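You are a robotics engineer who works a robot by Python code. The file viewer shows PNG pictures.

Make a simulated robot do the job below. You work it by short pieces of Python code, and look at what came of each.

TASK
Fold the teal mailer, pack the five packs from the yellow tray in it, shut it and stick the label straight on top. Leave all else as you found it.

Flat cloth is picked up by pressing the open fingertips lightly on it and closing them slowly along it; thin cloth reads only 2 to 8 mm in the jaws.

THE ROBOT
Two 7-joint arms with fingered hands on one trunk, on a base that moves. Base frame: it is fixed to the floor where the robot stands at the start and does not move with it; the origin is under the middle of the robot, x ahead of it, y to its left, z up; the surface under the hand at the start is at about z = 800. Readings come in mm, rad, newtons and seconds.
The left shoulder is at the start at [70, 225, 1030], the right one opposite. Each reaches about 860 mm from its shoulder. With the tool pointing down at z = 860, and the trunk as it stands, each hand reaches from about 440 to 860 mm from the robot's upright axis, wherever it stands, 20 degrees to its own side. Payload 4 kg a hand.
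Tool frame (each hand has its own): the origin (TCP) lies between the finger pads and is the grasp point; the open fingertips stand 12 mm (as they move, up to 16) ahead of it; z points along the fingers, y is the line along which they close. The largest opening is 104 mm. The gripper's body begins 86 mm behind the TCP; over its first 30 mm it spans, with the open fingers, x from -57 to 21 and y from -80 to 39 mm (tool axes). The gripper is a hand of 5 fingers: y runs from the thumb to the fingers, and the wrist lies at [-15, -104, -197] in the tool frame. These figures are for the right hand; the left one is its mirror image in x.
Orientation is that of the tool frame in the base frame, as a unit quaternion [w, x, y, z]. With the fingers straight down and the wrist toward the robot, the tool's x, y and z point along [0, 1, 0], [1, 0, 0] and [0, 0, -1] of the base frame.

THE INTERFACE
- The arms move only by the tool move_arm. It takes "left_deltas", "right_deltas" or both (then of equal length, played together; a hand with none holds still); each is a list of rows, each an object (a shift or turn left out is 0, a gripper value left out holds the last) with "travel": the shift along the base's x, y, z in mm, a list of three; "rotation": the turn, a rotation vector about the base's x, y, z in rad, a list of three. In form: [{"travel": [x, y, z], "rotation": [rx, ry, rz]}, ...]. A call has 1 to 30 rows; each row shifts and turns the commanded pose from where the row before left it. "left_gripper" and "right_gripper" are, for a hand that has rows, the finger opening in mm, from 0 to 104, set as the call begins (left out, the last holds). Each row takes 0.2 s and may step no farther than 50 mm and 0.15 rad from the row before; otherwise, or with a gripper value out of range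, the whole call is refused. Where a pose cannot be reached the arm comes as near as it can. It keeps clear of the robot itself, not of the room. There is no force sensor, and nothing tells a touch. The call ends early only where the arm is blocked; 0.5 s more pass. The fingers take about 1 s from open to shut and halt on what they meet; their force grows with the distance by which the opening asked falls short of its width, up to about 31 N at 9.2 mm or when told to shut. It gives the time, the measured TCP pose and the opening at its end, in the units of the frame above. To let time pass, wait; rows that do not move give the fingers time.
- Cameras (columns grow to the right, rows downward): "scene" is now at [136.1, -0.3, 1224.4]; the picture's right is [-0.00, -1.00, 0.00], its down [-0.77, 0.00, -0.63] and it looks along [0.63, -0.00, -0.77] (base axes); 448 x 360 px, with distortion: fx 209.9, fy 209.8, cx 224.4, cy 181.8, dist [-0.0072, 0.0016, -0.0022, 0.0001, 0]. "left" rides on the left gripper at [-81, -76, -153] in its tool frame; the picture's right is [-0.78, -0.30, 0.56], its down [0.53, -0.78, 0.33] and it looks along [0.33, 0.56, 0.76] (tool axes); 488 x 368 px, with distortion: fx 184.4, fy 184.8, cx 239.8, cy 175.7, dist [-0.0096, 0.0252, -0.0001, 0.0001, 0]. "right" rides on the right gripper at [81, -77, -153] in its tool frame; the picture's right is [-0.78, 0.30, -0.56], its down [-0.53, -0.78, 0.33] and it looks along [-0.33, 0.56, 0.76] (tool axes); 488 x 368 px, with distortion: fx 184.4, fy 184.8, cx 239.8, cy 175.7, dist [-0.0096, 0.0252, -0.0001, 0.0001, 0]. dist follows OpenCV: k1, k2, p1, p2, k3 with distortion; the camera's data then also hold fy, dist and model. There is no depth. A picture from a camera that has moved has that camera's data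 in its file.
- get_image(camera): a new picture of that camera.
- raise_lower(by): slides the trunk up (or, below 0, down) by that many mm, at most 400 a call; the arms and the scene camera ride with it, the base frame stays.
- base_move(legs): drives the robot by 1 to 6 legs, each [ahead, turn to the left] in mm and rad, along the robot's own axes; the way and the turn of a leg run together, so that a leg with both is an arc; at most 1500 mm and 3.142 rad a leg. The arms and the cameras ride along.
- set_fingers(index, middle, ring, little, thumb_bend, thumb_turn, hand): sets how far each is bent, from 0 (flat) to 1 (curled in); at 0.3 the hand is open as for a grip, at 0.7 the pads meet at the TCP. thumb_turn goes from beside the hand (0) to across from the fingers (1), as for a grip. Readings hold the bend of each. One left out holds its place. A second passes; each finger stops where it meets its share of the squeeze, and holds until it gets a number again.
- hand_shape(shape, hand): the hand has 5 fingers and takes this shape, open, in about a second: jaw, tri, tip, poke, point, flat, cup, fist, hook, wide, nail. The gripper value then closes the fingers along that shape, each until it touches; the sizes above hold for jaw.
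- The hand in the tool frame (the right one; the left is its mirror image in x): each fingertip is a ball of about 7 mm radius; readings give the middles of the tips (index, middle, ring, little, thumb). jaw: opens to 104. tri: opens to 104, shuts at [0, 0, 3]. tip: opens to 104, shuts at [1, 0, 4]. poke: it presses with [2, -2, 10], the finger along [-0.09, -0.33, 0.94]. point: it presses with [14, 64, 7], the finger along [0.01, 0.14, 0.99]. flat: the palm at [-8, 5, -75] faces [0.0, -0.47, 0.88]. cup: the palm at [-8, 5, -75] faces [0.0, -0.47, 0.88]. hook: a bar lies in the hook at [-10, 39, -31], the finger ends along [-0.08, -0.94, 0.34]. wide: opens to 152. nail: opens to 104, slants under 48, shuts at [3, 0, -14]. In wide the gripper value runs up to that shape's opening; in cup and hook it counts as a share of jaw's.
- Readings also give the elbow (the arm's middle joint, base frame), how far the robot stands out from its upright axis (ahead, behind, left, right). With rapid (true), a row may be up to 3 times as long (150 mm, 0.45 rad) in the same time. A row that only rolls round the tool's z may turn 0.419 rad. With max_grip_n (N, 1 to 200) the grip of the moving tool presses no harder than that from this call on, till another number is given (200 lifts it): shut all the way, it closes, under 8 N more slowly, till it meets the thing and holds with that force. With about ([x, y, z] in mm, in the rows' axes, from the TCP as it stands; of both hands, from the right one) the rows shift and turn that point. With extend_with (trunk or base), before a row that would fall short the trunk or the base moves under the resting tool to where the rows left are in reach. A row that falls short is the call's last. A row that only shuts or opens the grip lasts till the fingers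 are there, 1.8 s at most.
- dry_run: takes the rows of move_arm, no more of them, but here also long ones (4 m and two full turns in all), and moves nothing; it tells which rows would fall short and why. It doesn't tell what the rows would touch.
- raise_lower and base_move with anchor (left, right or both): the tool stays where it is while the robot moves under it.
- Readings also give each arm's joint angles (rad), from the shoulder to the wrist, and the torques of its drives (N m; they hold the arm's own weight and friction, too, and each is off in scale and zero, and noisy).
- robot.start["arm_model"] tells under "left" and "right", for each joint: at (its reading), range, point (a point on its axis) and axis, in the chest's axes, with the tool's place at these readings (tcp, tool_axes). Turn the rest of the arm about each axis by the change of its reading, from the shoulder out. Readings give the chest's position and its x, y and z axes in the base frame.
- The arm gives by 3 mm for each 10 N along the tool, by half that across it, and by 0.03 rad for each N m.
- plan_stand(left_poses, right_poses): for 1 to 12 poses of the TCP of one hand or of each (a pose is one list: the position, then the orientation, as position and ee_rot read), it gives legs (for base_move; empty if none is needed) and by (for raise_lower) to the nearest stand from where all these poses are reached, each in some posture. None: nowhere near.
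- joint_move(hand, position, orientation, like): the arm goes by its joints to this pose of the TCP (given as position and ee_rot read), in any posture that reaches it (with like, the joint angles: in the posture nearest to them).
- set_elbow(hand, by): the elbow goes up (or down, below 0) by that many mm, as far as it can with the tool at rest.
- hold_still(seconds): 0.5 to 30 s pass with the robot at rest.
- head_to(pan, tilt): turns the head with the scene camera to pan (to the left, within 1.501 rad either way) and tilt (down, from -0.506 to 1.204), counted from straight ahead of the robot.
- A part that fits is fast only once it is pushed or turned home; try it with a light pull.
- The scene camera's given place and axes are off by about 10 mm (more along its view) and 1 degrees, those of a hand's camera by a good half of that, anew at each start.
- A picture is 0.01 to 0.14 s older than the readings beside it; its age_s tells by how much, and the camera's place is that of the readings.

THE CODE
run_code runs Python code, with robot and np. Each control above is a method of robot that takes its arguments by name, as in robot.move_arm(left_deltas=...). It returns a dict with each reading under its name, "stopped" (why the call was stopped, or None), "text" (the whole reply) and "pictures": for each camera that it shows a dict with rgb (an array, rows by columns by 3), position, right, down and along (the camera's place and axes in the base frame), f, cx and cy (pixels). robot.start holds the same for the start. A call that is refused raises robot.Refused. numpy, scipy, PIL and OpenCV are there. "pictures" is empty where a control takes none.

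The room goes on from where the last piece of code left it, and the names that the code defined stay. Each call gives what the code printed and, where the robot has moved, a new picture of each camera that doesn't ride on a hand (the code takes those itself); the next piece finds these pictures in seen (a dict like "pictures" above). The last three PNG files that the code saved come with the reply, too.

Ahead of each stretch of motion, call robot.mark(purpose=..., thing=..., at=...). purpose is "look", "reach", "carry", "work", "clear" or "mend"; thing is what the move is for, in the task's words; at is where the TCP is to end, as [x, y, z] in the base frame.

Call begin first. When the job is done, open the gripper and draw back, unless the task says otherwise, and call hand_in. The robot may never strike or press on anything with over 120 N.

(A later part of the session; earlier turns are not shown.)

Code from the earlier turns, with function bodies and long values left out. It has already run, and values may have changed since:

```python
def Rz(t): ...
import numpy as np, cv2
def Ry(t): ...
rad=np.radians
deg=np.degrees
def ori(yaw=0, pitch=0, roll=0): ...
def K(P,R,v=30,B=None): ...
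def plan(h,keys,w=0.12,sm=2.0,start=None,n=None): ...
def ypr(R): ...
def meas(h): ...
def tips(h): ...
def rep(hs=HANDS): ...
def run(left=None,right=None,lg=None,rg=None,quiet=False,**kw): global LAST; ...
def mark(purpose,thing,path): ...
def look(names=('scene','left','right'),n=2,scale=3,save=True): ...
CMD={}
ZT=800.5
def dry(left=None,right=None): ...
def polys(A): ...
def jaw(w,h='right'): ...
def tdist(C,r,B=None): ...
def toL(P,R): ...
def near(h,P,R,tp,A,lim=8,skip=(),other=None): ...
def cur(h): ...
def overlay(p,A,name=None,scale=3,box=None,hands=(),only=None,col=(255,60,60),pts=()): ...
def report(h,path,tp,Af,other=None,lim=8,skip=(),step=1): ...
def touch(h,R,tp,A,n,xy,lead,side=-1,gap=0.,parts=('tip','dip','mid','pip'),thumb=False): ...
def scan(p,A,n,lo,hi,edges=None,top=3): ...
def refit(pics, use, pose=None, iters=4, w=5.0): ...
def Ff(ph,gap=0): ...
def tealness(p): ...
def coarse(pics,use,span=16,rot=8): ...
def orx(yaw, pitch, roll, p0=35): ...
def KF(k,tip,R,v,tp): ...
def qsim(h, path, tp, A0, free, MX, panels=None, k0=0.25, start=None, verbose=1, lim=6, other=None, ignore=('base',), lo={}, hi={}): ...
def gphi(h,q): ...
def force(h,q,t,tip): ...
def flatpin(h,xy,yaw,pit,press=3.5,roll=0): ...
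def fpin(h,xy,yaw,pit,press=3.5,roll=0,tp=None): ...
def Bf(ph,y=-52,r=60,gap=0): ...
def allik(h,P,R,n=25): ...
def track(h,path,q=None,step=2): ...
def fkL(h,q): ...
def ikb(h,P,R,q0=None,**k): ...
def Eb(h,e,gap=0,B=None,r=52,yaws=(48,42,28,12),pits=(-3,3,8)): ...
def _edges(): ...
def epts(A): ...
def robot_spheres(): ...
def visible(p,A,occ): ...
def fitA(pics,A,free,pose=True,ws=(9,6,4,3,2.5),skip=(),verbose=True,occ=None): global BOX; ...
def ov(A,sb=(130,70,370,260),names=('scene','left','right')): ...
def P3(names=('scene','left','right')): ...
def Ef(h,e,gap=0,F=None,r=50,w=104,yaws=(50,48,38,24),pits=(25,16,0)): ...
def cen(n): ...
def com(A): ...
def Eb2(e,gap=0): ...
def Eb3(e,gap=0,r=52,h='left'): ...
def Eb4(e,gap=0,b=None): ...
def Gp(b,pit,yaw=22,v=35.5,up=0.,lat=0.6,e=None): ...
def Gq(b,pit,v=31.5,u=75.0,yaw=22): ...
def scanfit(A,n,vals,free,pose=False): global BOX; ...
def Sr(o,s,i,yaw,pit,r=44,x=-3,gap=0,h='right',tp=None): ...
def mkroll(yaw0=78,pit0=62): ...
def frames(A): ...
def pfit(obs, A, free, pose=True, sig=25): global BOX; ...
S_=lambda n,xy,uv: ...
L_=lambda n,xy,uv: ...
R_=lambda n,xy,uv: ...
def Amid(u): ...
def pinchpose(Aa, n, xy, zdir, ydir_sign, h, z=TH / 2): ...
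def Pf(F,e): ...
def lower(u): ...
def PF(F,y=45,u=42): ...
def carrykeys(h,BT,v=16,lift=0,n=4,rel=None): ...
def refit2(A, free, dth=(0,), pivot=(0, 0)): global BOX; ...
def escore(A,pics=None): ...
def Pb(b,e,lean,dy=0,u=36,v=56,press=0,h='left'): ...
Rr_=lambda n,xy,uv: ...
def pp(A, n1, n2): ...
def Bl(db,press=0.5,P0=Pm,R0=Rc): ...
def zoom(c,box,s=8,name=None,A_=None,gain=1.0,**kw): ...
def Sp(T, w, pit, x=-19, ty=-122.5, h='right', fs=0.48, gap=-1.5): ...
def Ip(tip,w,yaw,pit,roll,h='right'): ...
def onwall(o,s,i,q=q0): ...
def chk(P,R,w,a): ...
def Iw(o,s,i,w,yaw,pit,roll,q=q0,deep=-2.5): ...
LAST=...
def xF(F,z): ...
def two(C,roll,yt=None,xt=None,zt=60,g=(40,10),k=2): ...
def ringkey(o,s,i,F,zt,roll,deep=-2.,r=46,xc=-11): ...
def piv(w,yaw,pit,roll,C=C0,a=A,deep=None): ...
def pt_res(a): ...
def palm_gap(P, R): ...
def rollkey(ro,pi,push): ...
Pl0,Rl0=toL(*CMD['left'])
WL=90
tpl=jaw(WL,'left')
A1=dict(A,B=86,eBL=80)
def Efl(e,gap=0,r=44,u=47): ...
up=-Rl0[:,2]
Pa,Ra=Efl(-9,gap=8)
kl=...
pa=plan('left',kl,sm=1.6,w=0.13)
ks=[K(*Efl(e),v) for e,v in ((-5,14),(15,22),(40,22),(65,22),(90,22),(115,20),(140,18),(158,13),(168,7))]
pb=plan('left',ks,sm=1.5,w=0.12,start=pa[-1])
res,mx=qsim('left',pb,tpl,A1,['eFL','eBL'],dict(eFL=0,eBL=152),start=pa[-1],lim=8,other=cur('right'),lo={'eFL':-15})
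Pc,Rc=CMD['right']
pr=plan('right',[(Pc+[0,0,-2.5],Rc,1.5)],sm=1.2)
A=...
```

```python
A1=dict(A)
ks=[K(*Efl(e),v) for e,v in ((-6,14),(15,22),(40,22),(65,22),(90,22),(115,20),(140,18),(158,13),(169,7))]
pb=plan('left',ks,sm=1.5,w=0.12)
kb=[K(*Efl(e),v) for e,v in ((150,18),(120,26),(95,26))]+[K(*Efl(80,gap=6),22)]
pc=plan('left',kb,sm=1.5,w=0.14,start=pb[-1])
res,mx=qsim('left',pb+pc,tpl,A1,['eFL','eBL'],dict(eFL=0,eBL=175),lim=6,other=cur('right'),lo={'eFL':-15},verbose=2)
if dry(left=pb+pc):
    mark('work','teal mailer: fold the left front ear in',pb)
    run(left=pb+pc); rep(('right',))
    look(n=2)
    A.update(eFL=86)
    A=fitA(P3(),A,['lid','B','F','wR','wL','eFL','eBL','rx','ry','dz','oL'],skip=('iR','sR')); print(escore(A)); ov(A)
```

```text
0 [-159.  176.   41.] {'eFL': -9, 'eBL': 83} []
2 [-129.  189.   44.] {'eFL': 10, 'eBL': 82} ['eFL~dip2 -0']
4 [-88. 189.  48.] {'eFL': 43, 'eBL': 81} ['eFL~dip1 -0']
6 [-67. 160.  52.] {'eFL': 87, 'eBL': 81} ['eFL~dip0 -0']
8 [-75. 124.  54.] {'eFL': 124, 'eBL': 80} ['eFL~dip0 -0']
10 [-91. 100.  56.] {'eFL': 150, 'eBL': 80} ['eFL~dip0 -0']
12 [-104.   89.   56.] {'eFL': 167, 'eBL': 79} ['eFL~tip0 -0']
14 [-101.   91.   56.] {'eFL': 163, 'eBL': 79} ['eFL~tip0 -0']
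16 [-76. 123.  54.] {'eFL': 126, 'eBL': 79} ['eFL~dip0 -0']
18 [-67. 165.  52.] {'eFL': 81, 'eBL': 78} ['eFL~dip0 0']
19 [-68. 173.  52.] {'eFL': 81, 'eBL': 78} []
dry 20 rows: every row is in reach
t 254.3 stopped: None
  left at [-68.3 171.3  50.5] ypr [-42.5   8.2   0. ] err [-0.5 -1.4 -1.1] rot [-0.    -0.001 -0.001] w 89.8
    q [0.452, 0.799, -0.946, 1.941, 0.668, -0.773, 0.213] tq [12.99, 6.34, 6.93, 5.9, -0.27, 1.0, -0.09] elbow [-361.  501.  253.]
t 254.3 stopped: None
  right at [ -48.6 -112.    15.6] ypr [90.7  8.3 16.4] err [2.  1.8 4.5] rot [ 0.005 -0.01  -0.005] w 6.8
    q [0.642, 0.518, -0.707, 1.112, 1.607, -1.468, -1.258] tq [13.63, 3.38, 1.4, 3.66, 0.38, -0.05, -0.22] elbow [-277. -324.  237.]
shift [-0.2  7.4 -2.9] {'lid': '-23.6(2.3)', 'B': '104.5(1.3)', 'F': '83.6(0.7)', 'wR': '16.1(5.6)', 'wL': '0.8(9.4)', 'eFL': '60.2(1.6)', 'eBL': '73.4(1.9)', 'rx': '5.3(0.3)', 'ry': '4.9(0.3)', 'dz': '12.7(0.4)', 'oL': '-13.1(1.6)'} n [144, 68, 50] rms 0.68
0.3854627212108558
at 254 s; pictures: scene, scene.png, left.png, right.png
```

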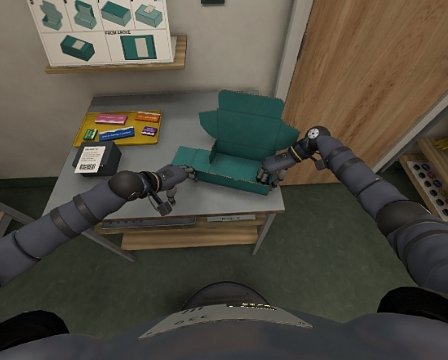

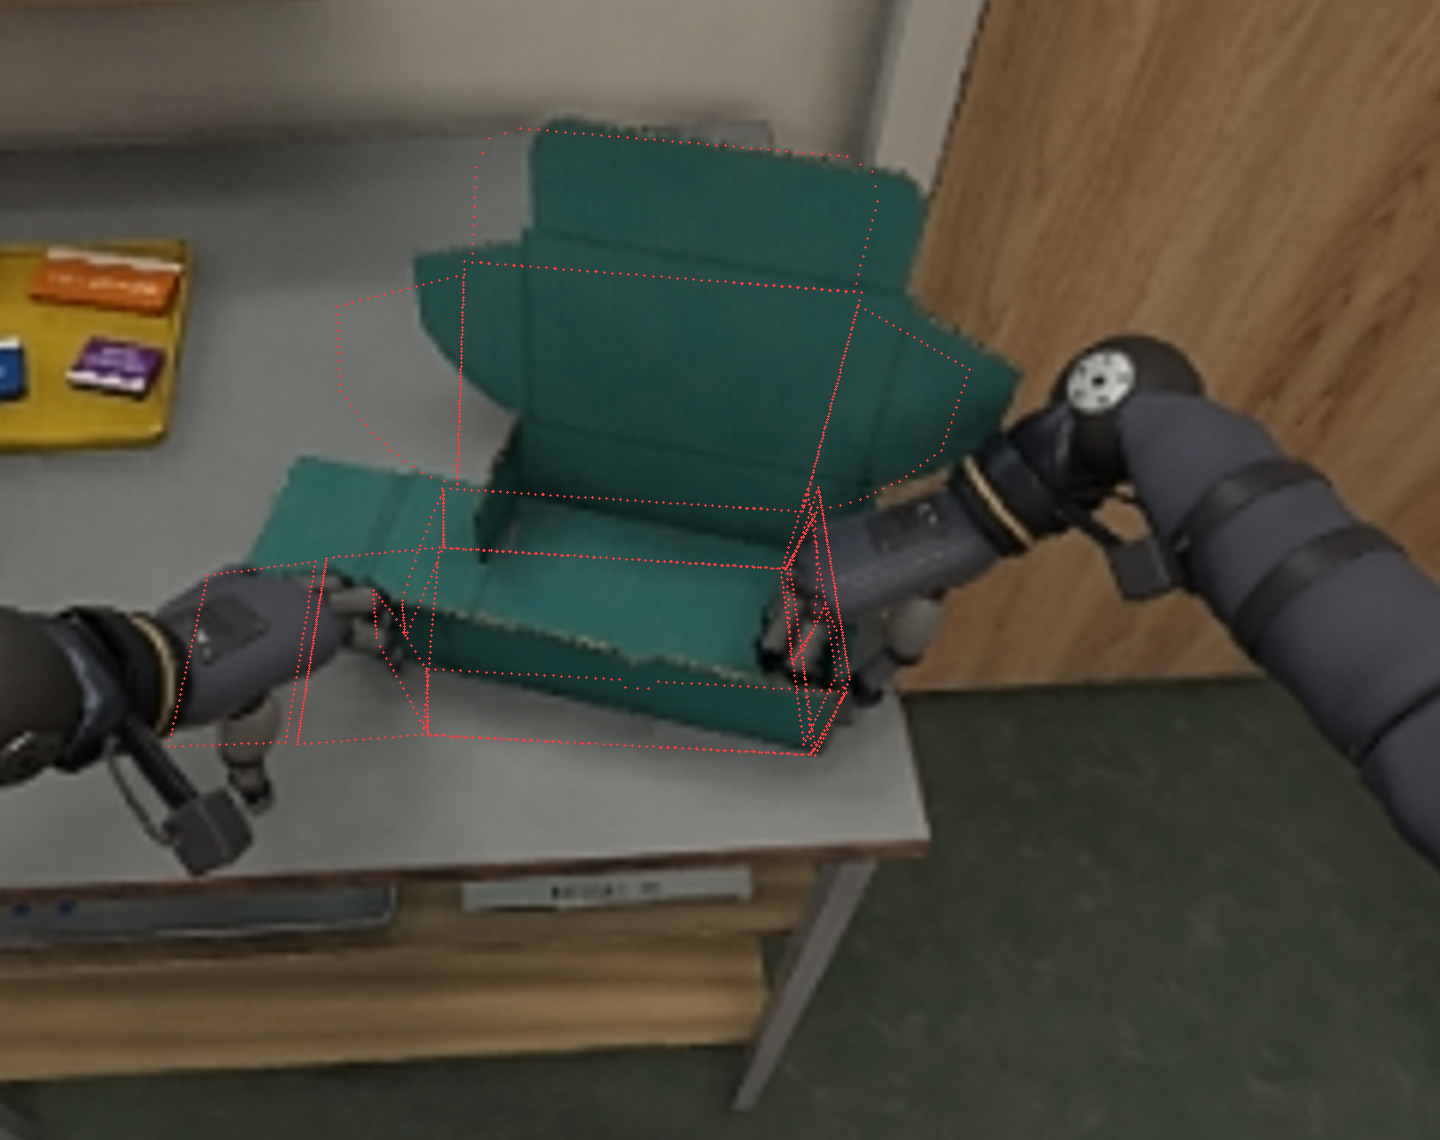

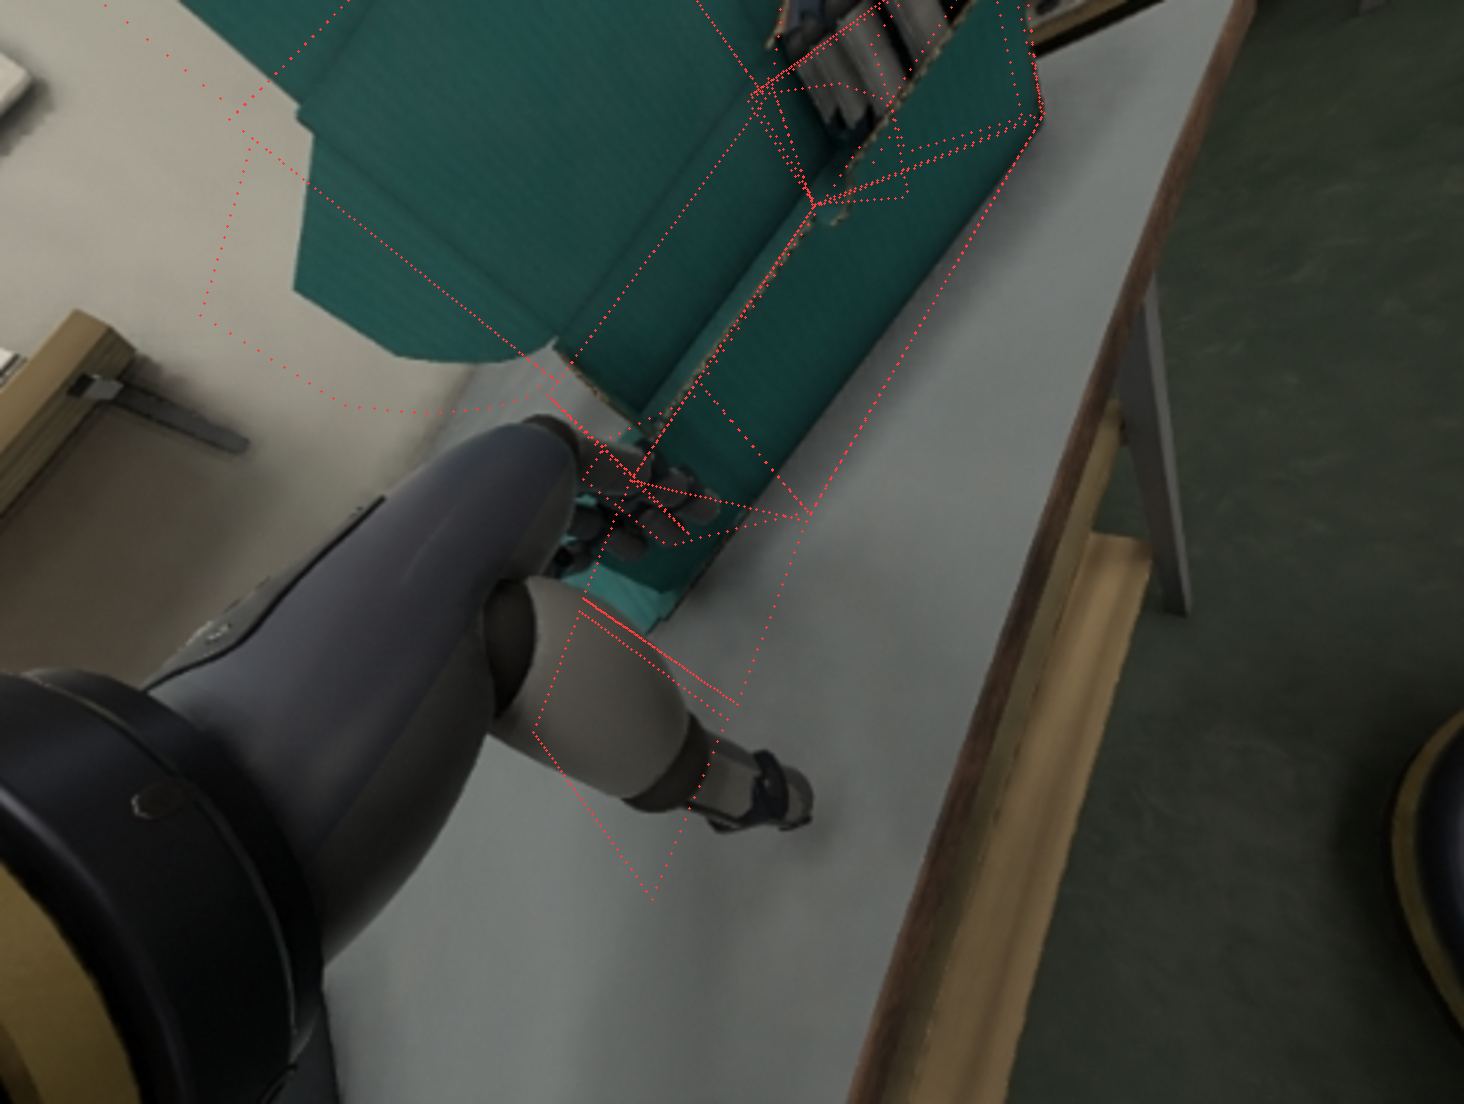

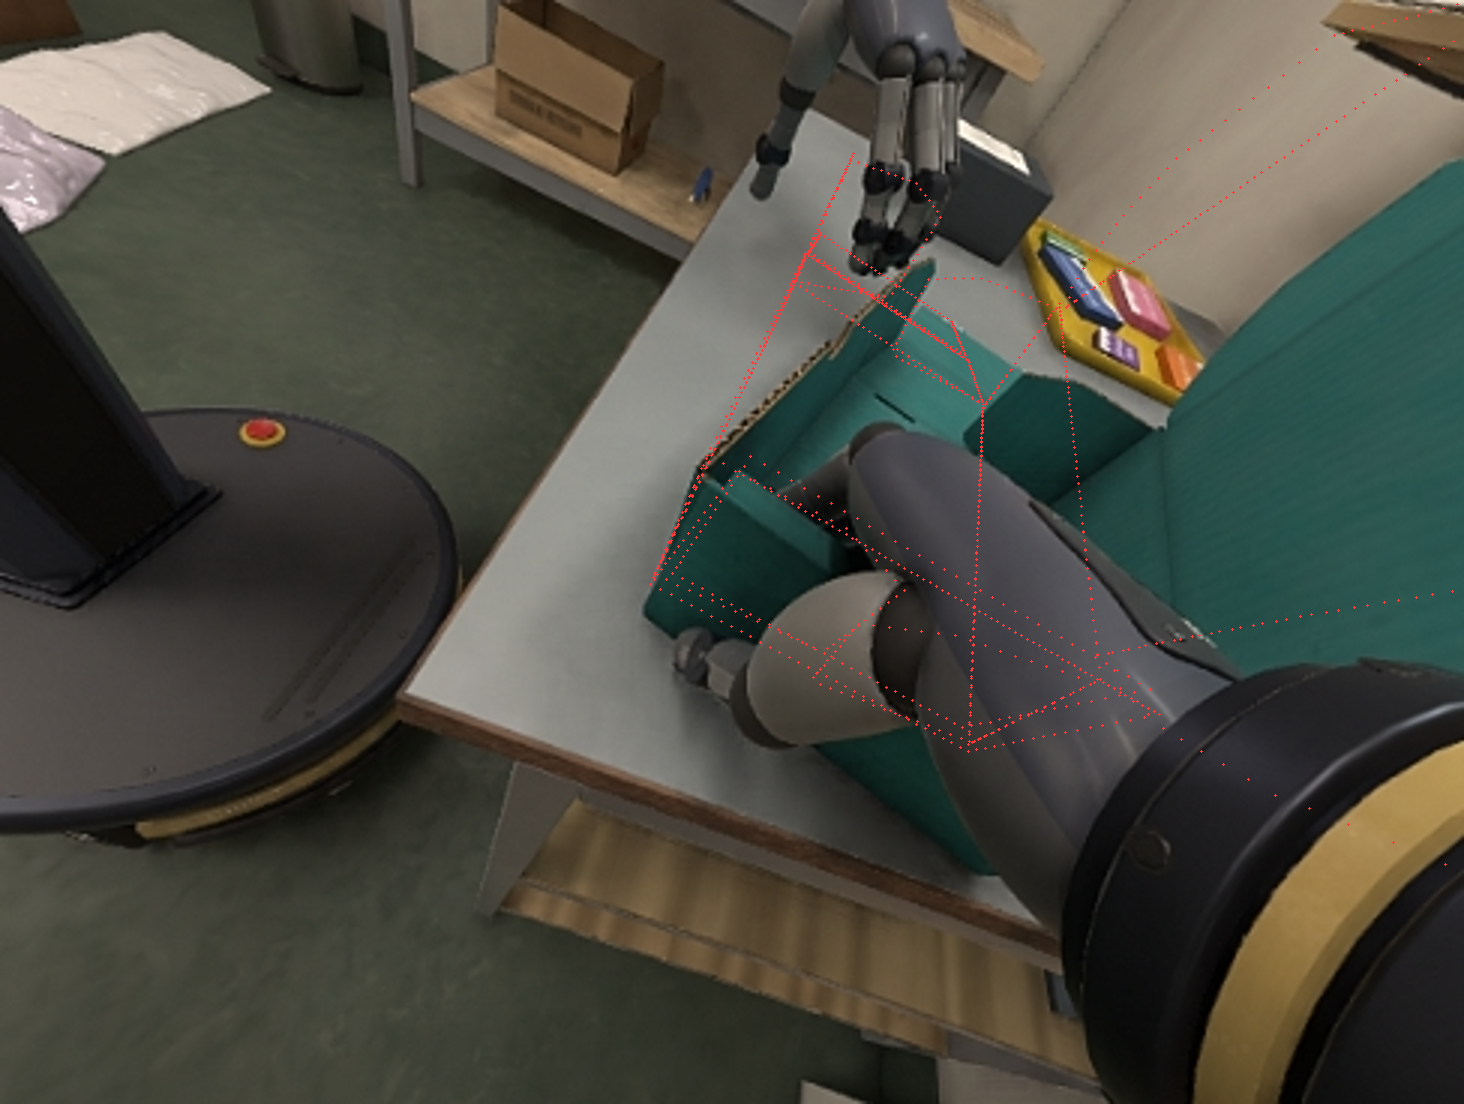

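```python
A=dict(A1); A.update(eFL=8,rx=0.8,ry=0,dz=2,oL=1.5)
Pm,Rm=meas('right'); best=None
for dth in range(-24,-9,2):
    th=rad(-10.3+dth); BOX=np.r_[Pm[:2]-(Rz(th)@np.array([-48,-110,0]))[:2],ZT,th]
    a=fitA(P3(),A,[],verbose=False,ws=(9,5,3),skip=('iR','sR')); s=escore(a); print(dth,round(deg(BOX[3]),1),round(s,3))
    if best is None or s>best[0]: best=(s,BOX.copy())
BOX=best[1]
for _ in range(2): A=fitA(P3(),A,['lid','B','F','wR','wL','eFL','eBL','rx','ry','dz','oL'],skip=('iR','sR')); print(escore(A))
ov(A); rep(); print(tips('right').round(1)); print(tips('left').round(1)); print(BOX)
```

```text
-24 -27.2 0.844
-22 -27.4 0.844
-20 -27.3 0.846
-18 -27.1 0.84
-16 -27.2 0.841
-14 -27.2 0.842
-12 -27.5 0.84
-10 -27.5 0.838
shift [ 3.1 -0.7 -0.1] {'lid': '-1.2(0.6)', 'B': '89.5(0.4)', 'F': '86.3(0.3)', 'wR': '3.4(2.1)', 'wL': '-1.3(0.7)', 'eFL': '5.0(0.5)', 'eBL': '84.7(0.7)', 'rx': '0.1(0.1)', 'ry': '-0.9(0.1)', 'dz': '-0.5(0.2)', 'oL': '1.4(0.3)'} n [307, 204, 176] rms 0.39
0.9279991976972705
shift [-0. -0.  0.] {'lid': '-1.2(0.6)', 'B': '89.5(0.4)', 'F': '86.4(0.3)', 'wR': '3.7(2.1)', 'wL': '-1.4(0.7)', 'eFL': '5.0(0.5)', 'eBL': '84.8(0.8)', 'rx': '0.1(0.1)', 'ry': '-1.0(0.1)', 'dz': '-0.5(0.2)', 'oL': '1.4(0.3)'} n [307, 206, 179] rms 0.39
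0.9279492329667026
t 254.3 stopped: None
  left at [-149.5  154.5   50.5] ypr [-25.4   8.2   0. ] err [-0.1 -1.5 -1.1] rot [-0.    -0.001 -0.001] w 89.8
    q [0.452, 0.799, -0.946, 1.941, 0.668, -0.773, 0.213] tq [12.99, 6.34, 6.93, 5.9, -0.27, 1.0, -0.09] elbow [-526.  384.  253.]
  right at [ -47.4 -110.6   15.6] ypr [107.8   8.3  16.4] err [1.4 2.3 4.5] rot [ 0.007 -0.008 -0.005] w 6.8
    q [0.642, 0.518, -0.707, 1.112, 1.607, -1.468, -1.258] tq [13.63, 3.38, 1.4, 3.66, 0.38, -0.05, -0.22] elbow [-203. -380.  237.]
[[ -57.1 -101.8   14.6]
 [ -41.8  -99.5   12.8]
 [ -23.6  -96.    11.1]
 [  -7.   -91.4   16.9]
 [ -48.3 -119.4   13.4]]
[[-104.7  126.5   53.8]
 [ -97.4  142.5   54. ]
 [ -89.4  157.6   58.7]
 [ -87.6  172.7   73.8]
 [-197.   176.8   40.2]]
[ 497.623 -166.764  800.5     -0.478]
at 254 s; pictures: scene.png, left.png, right.png
```

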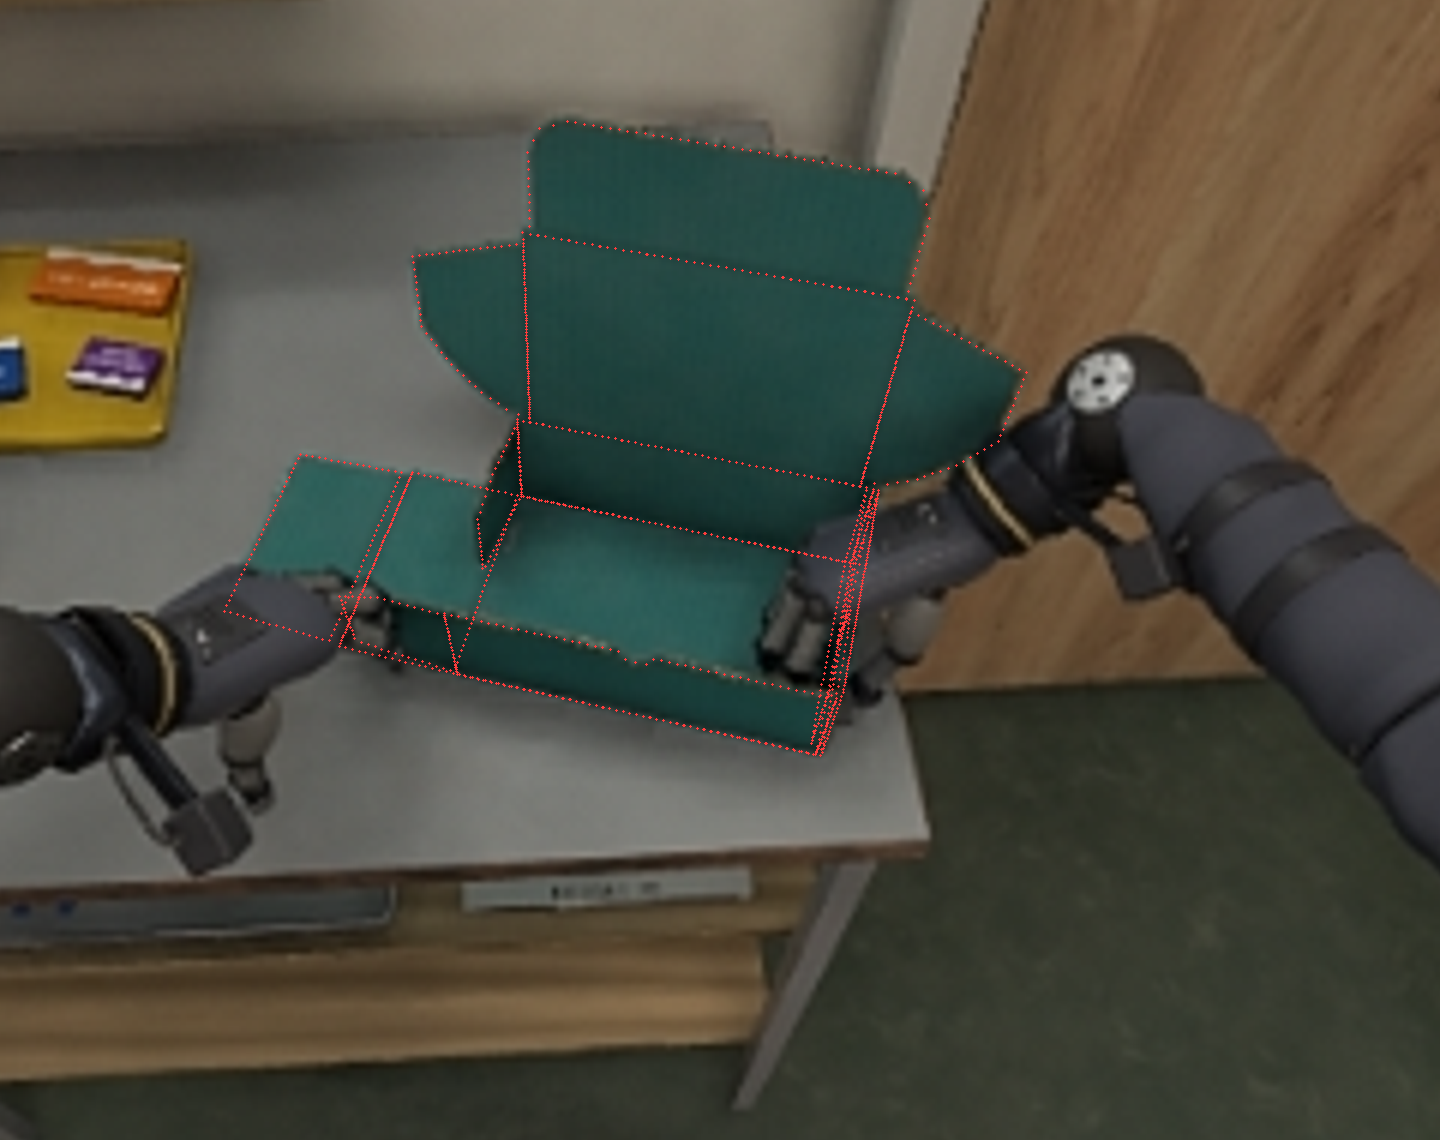

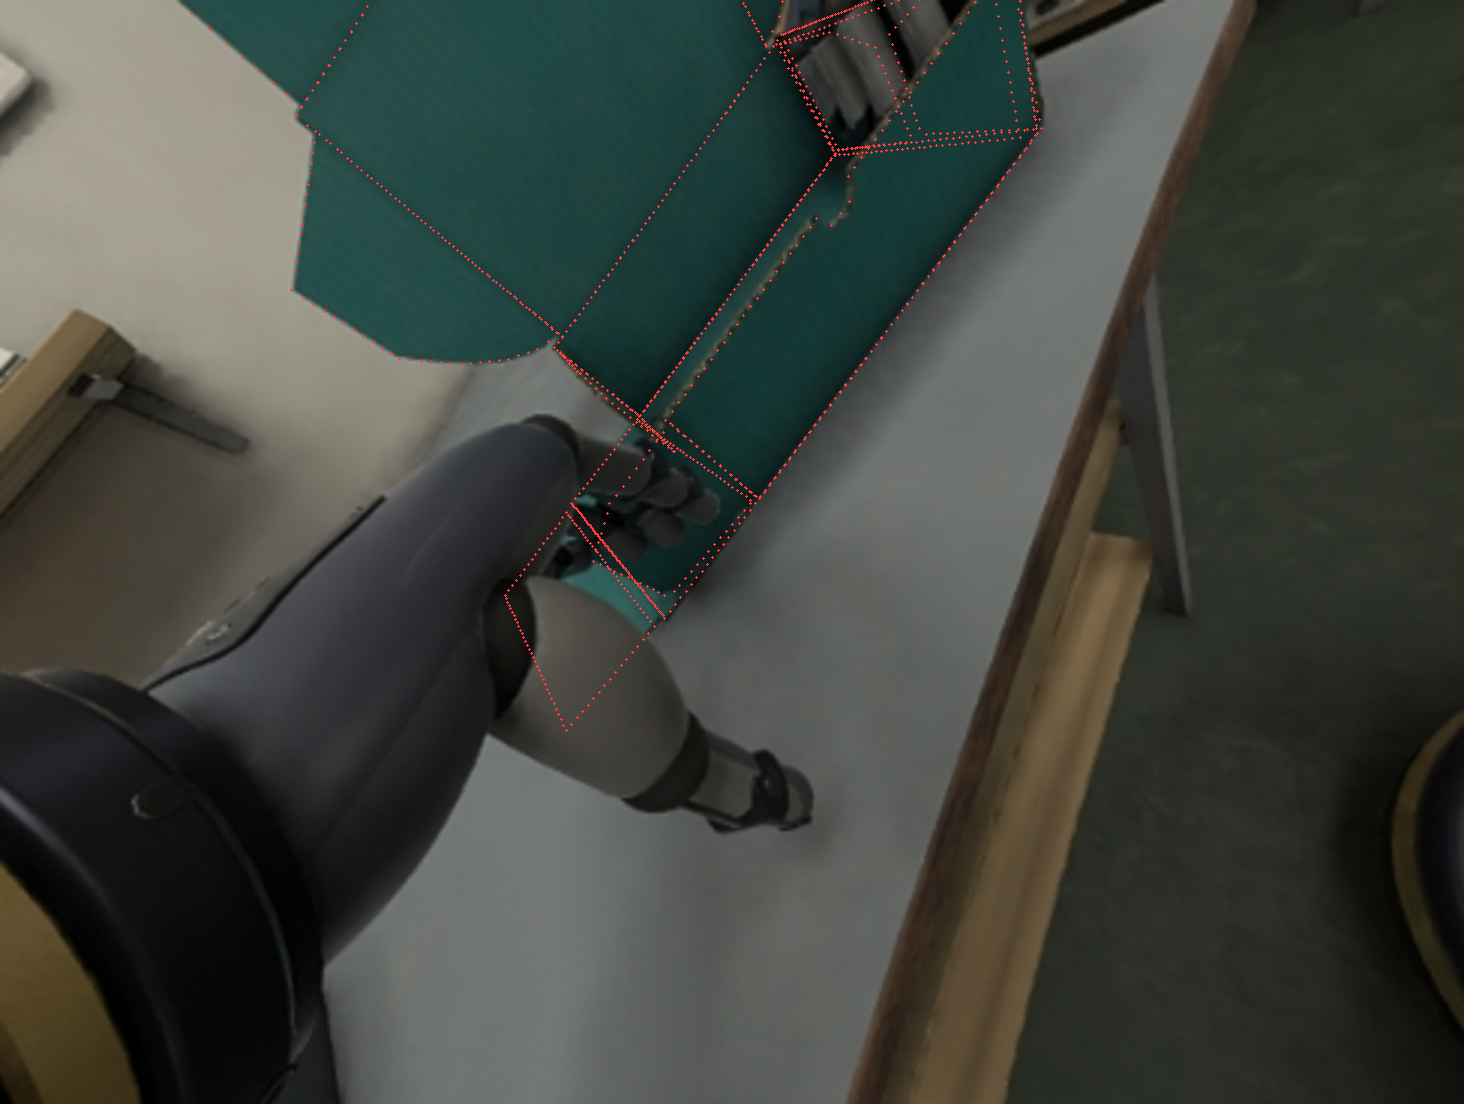

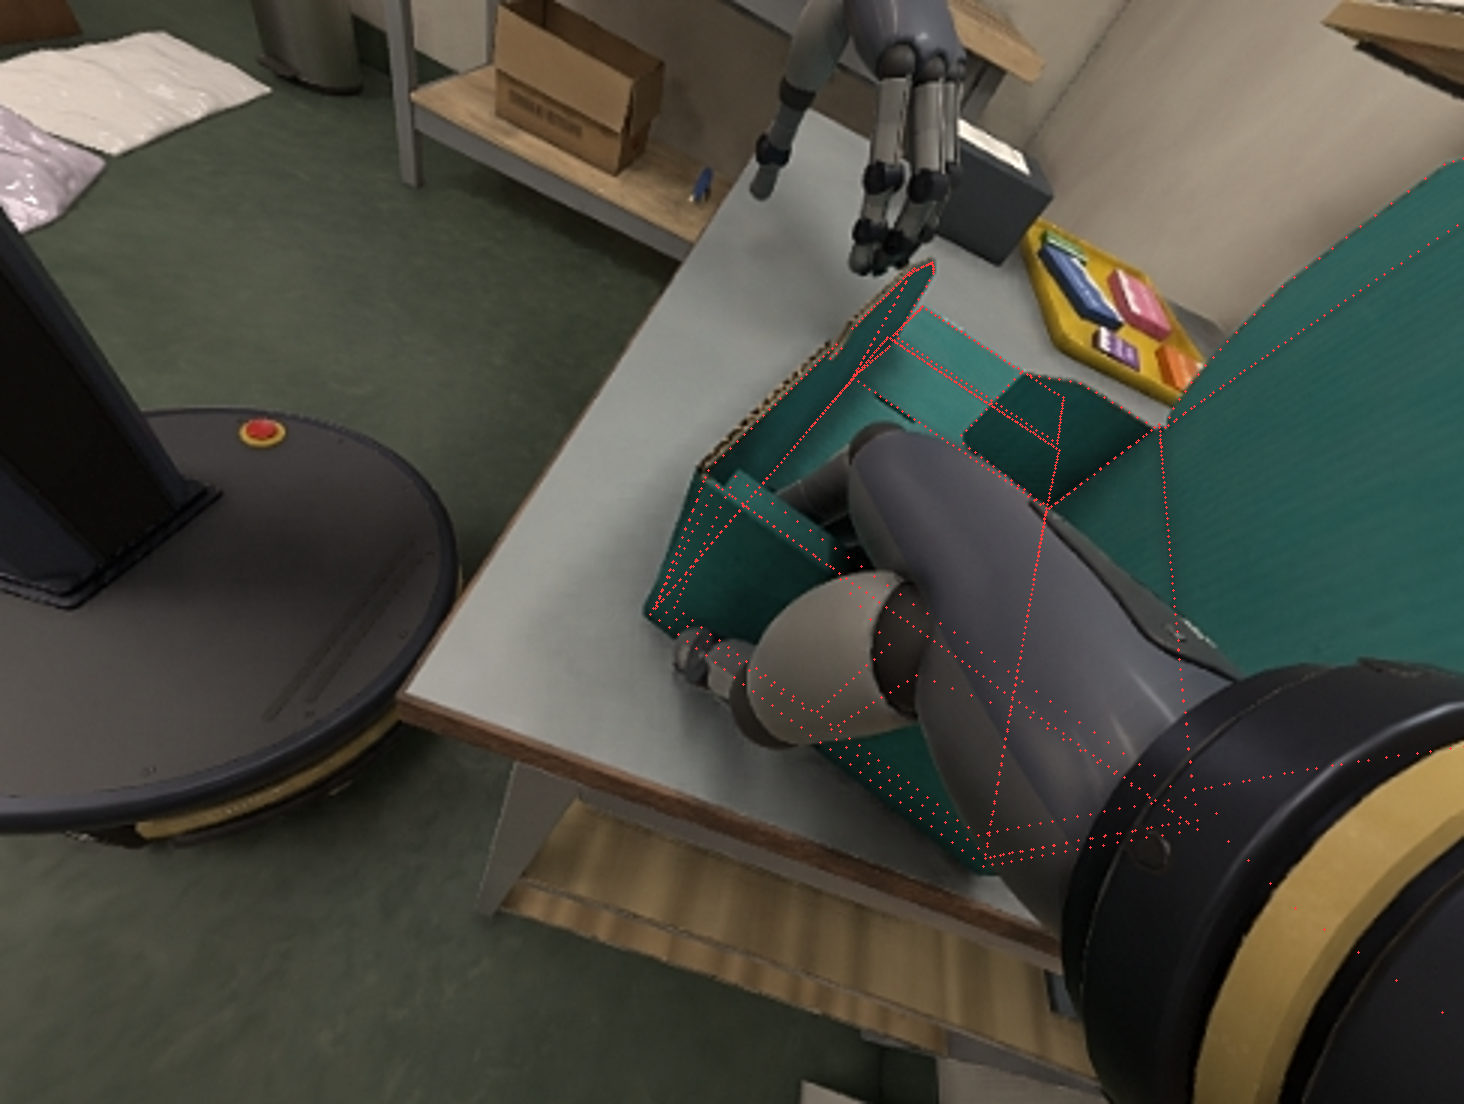

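```python
A.update(rx=0,ry=0,dz=0,oL=0,B=88.8,F=87)
A=fitA(P3(),A,['lid','B','F','wL','eFL','eBL'],skip=('iR','sR'),ws=(4,3,2.5)); print(escore(A))
Pc,Rc=toL(*CMD['right']); print(Pc.round(1),ypr(Rc))
tp9=np.array(jaw(96))
for y in (-92,-86,-80,-74):
  for yaw in (95,102):
    R=ori(yaw,-1,2); P=np.array([-25,y,13.]); print(y,yaw,(tp9@R.T+P).round()[[0,1,2,4]].tolist(),near('right',P,R,tp9,A,12,other=cur('left')))
```

```text
shift [-0.8  0.2 -0.2] {'lid': '-0.2(0.6)', 'B': '89.3(0.4)', 'F': '86.5(0.2)', 'wL': '-0.3(0.6)', 'eFL': '4.6(0.5)', 'eBL': '84.8(0.7)'} n [307, 205, 178] rms 0.43
0.9135758927905743
[ -47.7 -113.2   11.1] [108.2   8.   17. ]
-92 95 [[-36.0, -38.0, 9.0], [-19.0, -36.0, 7.0], [-2.0, -34.0, 11.0], [-20.0, -147.0, 12.0]] ['base~tip1 -2', 'eFR~thenar 4', 'oR~thenar -2', 'sR~thenar -2', 'iR~thenar 5', 'TABLE~tip1 0']
-92 102 [[-42.0, -40.0, 9.0], [-26.0, -36.0, 7.0], [-9.0, -32.0, 11.0], [-13.0, -146.0, 12.0]] ['base~tip1 -2', 'eFR~thenar 4', 'oR~thenar -2', 'sR~thenar -2', 'iR~thenar 4', 'TABLE~tip1 0']
-86 95 [[-36.0, -32.0, 9.0], [-19.0, -30.0, 7.0], [-2.0, -28.0, 11.0], [-20.0, -141.0, 12.0]] ['base~tip1 -2', 'eFR~thenar -1', 'oR~thenar -7', 'sR~thenar -7', 'iR~thenar -1', 'TABLE~tip1 0']
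-86 102 [[-42.0, -34.0, 9.0], [-26.0, -30.0, 7.0], [-9.0, -26.0, 11.0], [-13.0, -140.0, 12.0]] ['base~tip1 -2', 'eFR~thenar -0', 'oR~thenar -8', 'sR~thenar -8', 'iR~thenar -1', 'TABLE~tip1 0']
-80 95 [[-36.0, -26.0, 9.0], [-19.0, -24.0, 7.0], [-2.0, -22.0, 11.0], [-20.0, -135.0, 12.0]] ['base~tip1 -2', 'eFR~thenar -5', 'oR~thenar -13', 'sR~thenar -13', 'iR~thenar -7', 'TABLE~tip1 0']
-80 102 [[-42.0, -28.0, 9.0], [-26.0, -24.0, 7.0], [-9.0, -20.0, 11.0], [-13.0, -134.0, 12.0]] ['base~tip1 -2', 'eFR~thenar -4', 'oR~thenar -13', 'sR~thenar -13', 'iR~thenar -7', 'TABLE~tip1 0']
-74 95 [[-36.0, -20.0, 9.0], [-19.0, -18.0, 7.0], [-2.0, -16.0, 11.0], [-20.0, -129.0, 12.0]] ['base~tip1 -2', 'eFR~thenar -7', 'oR~thenar -14', 'sR~thenar -15', 'iR~thenar -12', 'TABLE~tip1 0']
-74 102 [[-42.0, -22.0, 9.0], [-26.0, -18.0, 7.0], [-9.0, -14.0, 11.0], [-13.0, -128.0, 12.0]] ['base~tip1 -2', 'eFR~thenar -5', 'eBR~tmcp 9', 'oR~thenar -14', 'sR~thenar -15', 'iR~thenar -13', 'TABLE~tip1 0']
at 254 s; pictures: none, as the robot has not moved
```

```python
look(n=6,save=False)
zoom('left',(190,140,270,220),14,'left',None,gain=2.5); zoom('right',(265,75,335,150),15,'right',None,gain=1.8)
a=fitA(P3(),A,['oL','sL','eFL','F'],pose=False,skip=('iR','sR'),ws=(4,3,2.5)); print(polys(a)['eFL'].round(1)); print(polys(a)['oL'].round(1))
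```

```text
shift [-0. -0.  0.] {'oL': '1.4(0.8)', 'sL': '-0.3(1.6)', 'eFL': '4.7(0.4)', 'F': '86.5(0.1)'} n [306, 205, 176] rms 0.41
[[-71.6 109.7   3.6]
 [-66.4 173.1   4. ]
 [-66.3 177.1   7.5]
 [-69.3 177.1  56.4]
 [-72.2 151.2  69.2]
 [-75.7 109.7  71.5]]
[[-71.4 112.6   1.1]
 [ 71.4 112.6   1.1]
 [ 71.4 185.9   3. ]
 [-71.4 185.9   3. ]]
at 254 s; pictures: left.png, right.png
```

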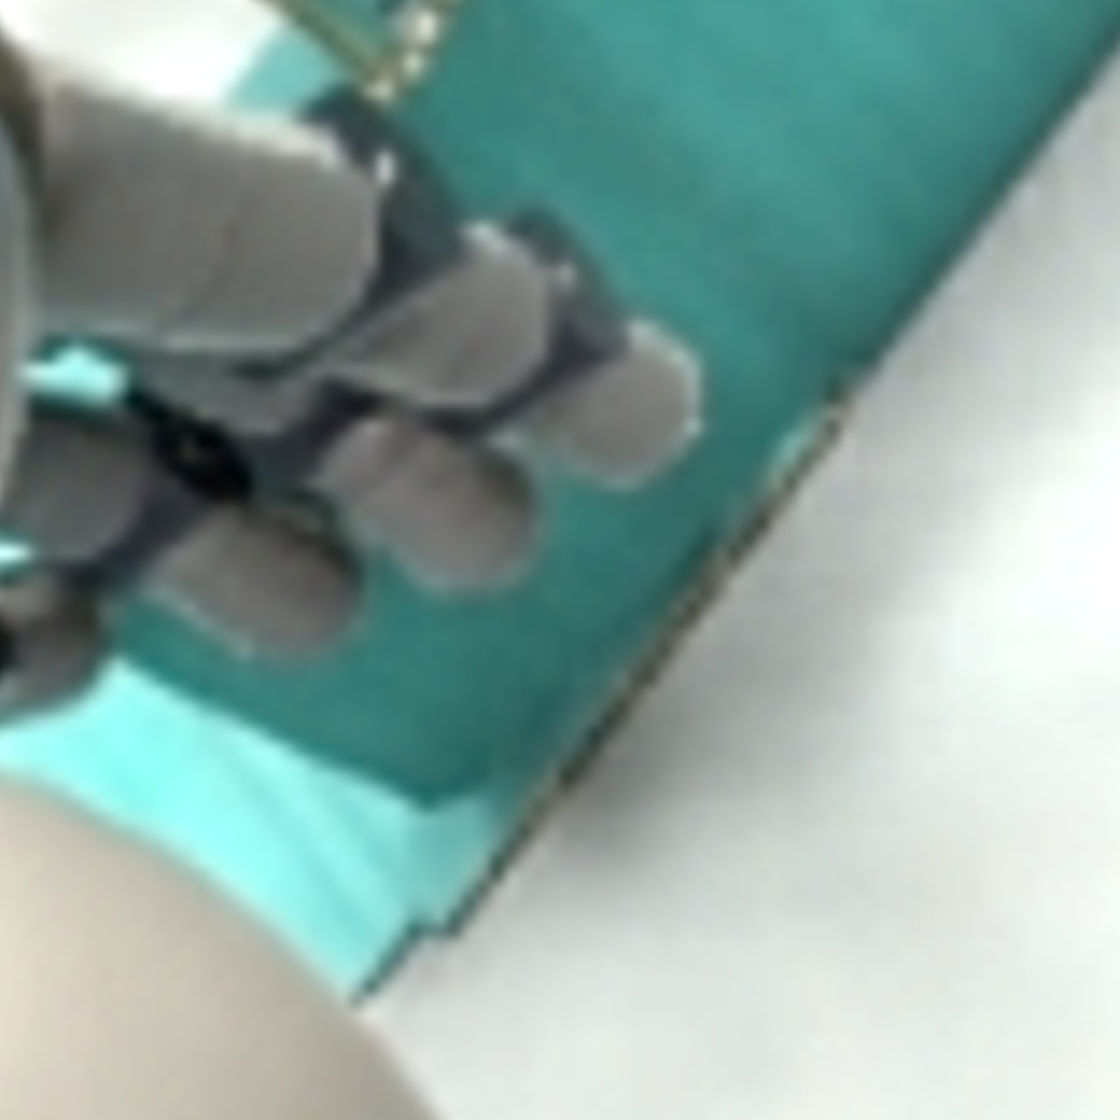

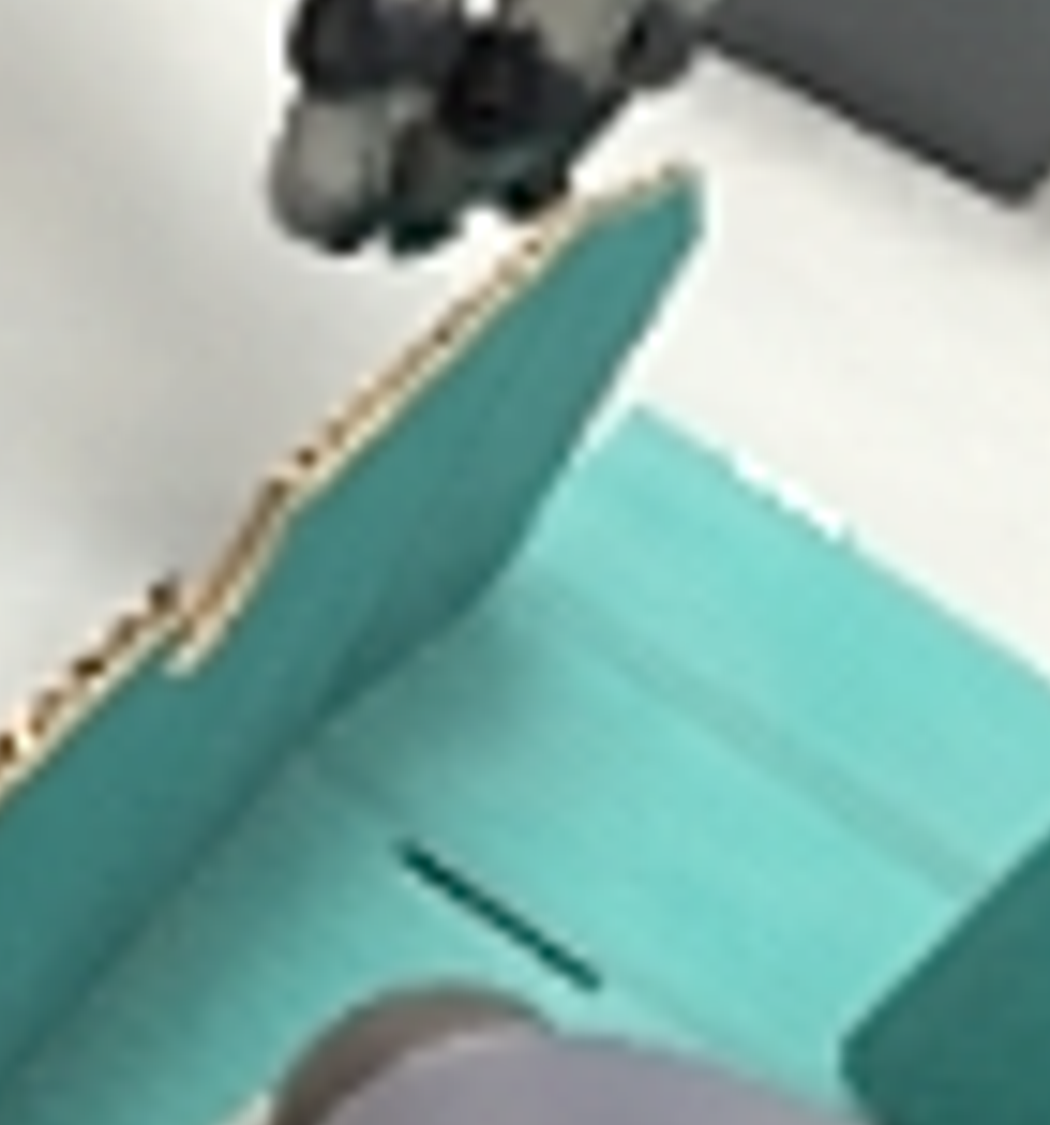

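```python
Rp_=ori(98,-1,2)
p0=[K((-47.5,-112,24),ori(107,7,15))[:2]]
pr=p0+plan('right',[K((-36,-104,30),ori(101,2,6),9),K((-26,-95,22),Rp_,8),K((-25,-95,6),Rp_,5)],sm=1.3,w=0.1,start=p0[0])
for P,R in pr: Pl,Rl=toL(P,R); print(Pl.round(),near('right',Pl,Rl,tp9,A,6))
if dry(right=pr):
    mark('reach','teal mailer: pin its floor',pr)
    run(right=pr,rg=96); print(tips('right').round(1))
    look(n=3)
    A=fitA(P3(),A,['lid','B','F','wL','eFL','eBL','oR','iR']); print(escore(A)); ov(A)
```

```text
[ -47. -112.   24.] ['F~tip0 -3']
[ -45. -111.   25.] ['F~tip0 -0']
[ -40. -107.   28.] []
[ -35. -103.   29.] []
[-30. -99.  25.] []
[-27. -96.  21.] ['oR~thenar 5', 'sR~thenar 5']
[-26. -95.  17.] ['base~tip1 2', 'oR~thenar 2', 'sR~thenar 2', 'TABLE~tip1 4']
[-25. -95.  12.] ['base~tip1 -3', 'oR~thenar 1', 'sR~thenar 1', 'TABLE~tip1 -0']
[-25. -95.   8.] ['base~tip1 -7', 'eFR~thenar 5', 'oR~thenar 1', 'sR~thenar 1', 'iR~cmc 5', 'TABLE~tip1 -5']
[-25. -95.   6.] ['base~tip1 -7', 'eFR~thenar 4', 'oR~cmc -1', 'sR~cmc -1', 'iR~cmc 3', 'TABLE~tip1 -7']
dry 10 rows: every row is in reach
t 256.8 stopped: None
  right at [-23.6 -93.4  13.1] ypr [97.9  0.2  1.4] err [1.4 1.6 7.1] rot [ 0.022 -0.007 -0.003] w 94.9
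    q [0.579, 0.585, -0.747, 1.389, 1.354, -1.178, -1.037] tq [8.87, 3.43, 1.1, 1.81, -0.23, 0.09, -0.08] elbow [-213. -404.  237.]
[[ -37.6  -42.5    7.9]
 [ -20.7  -37.4    8.2]
 [  -2.6  -38.7   12.5]
 [  12.   -37.4   26.7]
 [ -15.7 -148.4   11. ]]
shift [ 4.7 -5.2  3.5] {'lid': '1.7(0.7)', 'B': '77.9(0.5)', 'F': '82.4(0.2)', 'wL': '0.2(0.8)', 'eFL': '5.7(0.6)', 'eBL': '85.5(0.5)', 'oR': '88.1(0.6)', 'iR': '98.2(0.4)'} n [338, 206, 186] rms 0.46
0.9400479654392591
at 257 s; pictures: scene, scene.png, left.png, right.png
```

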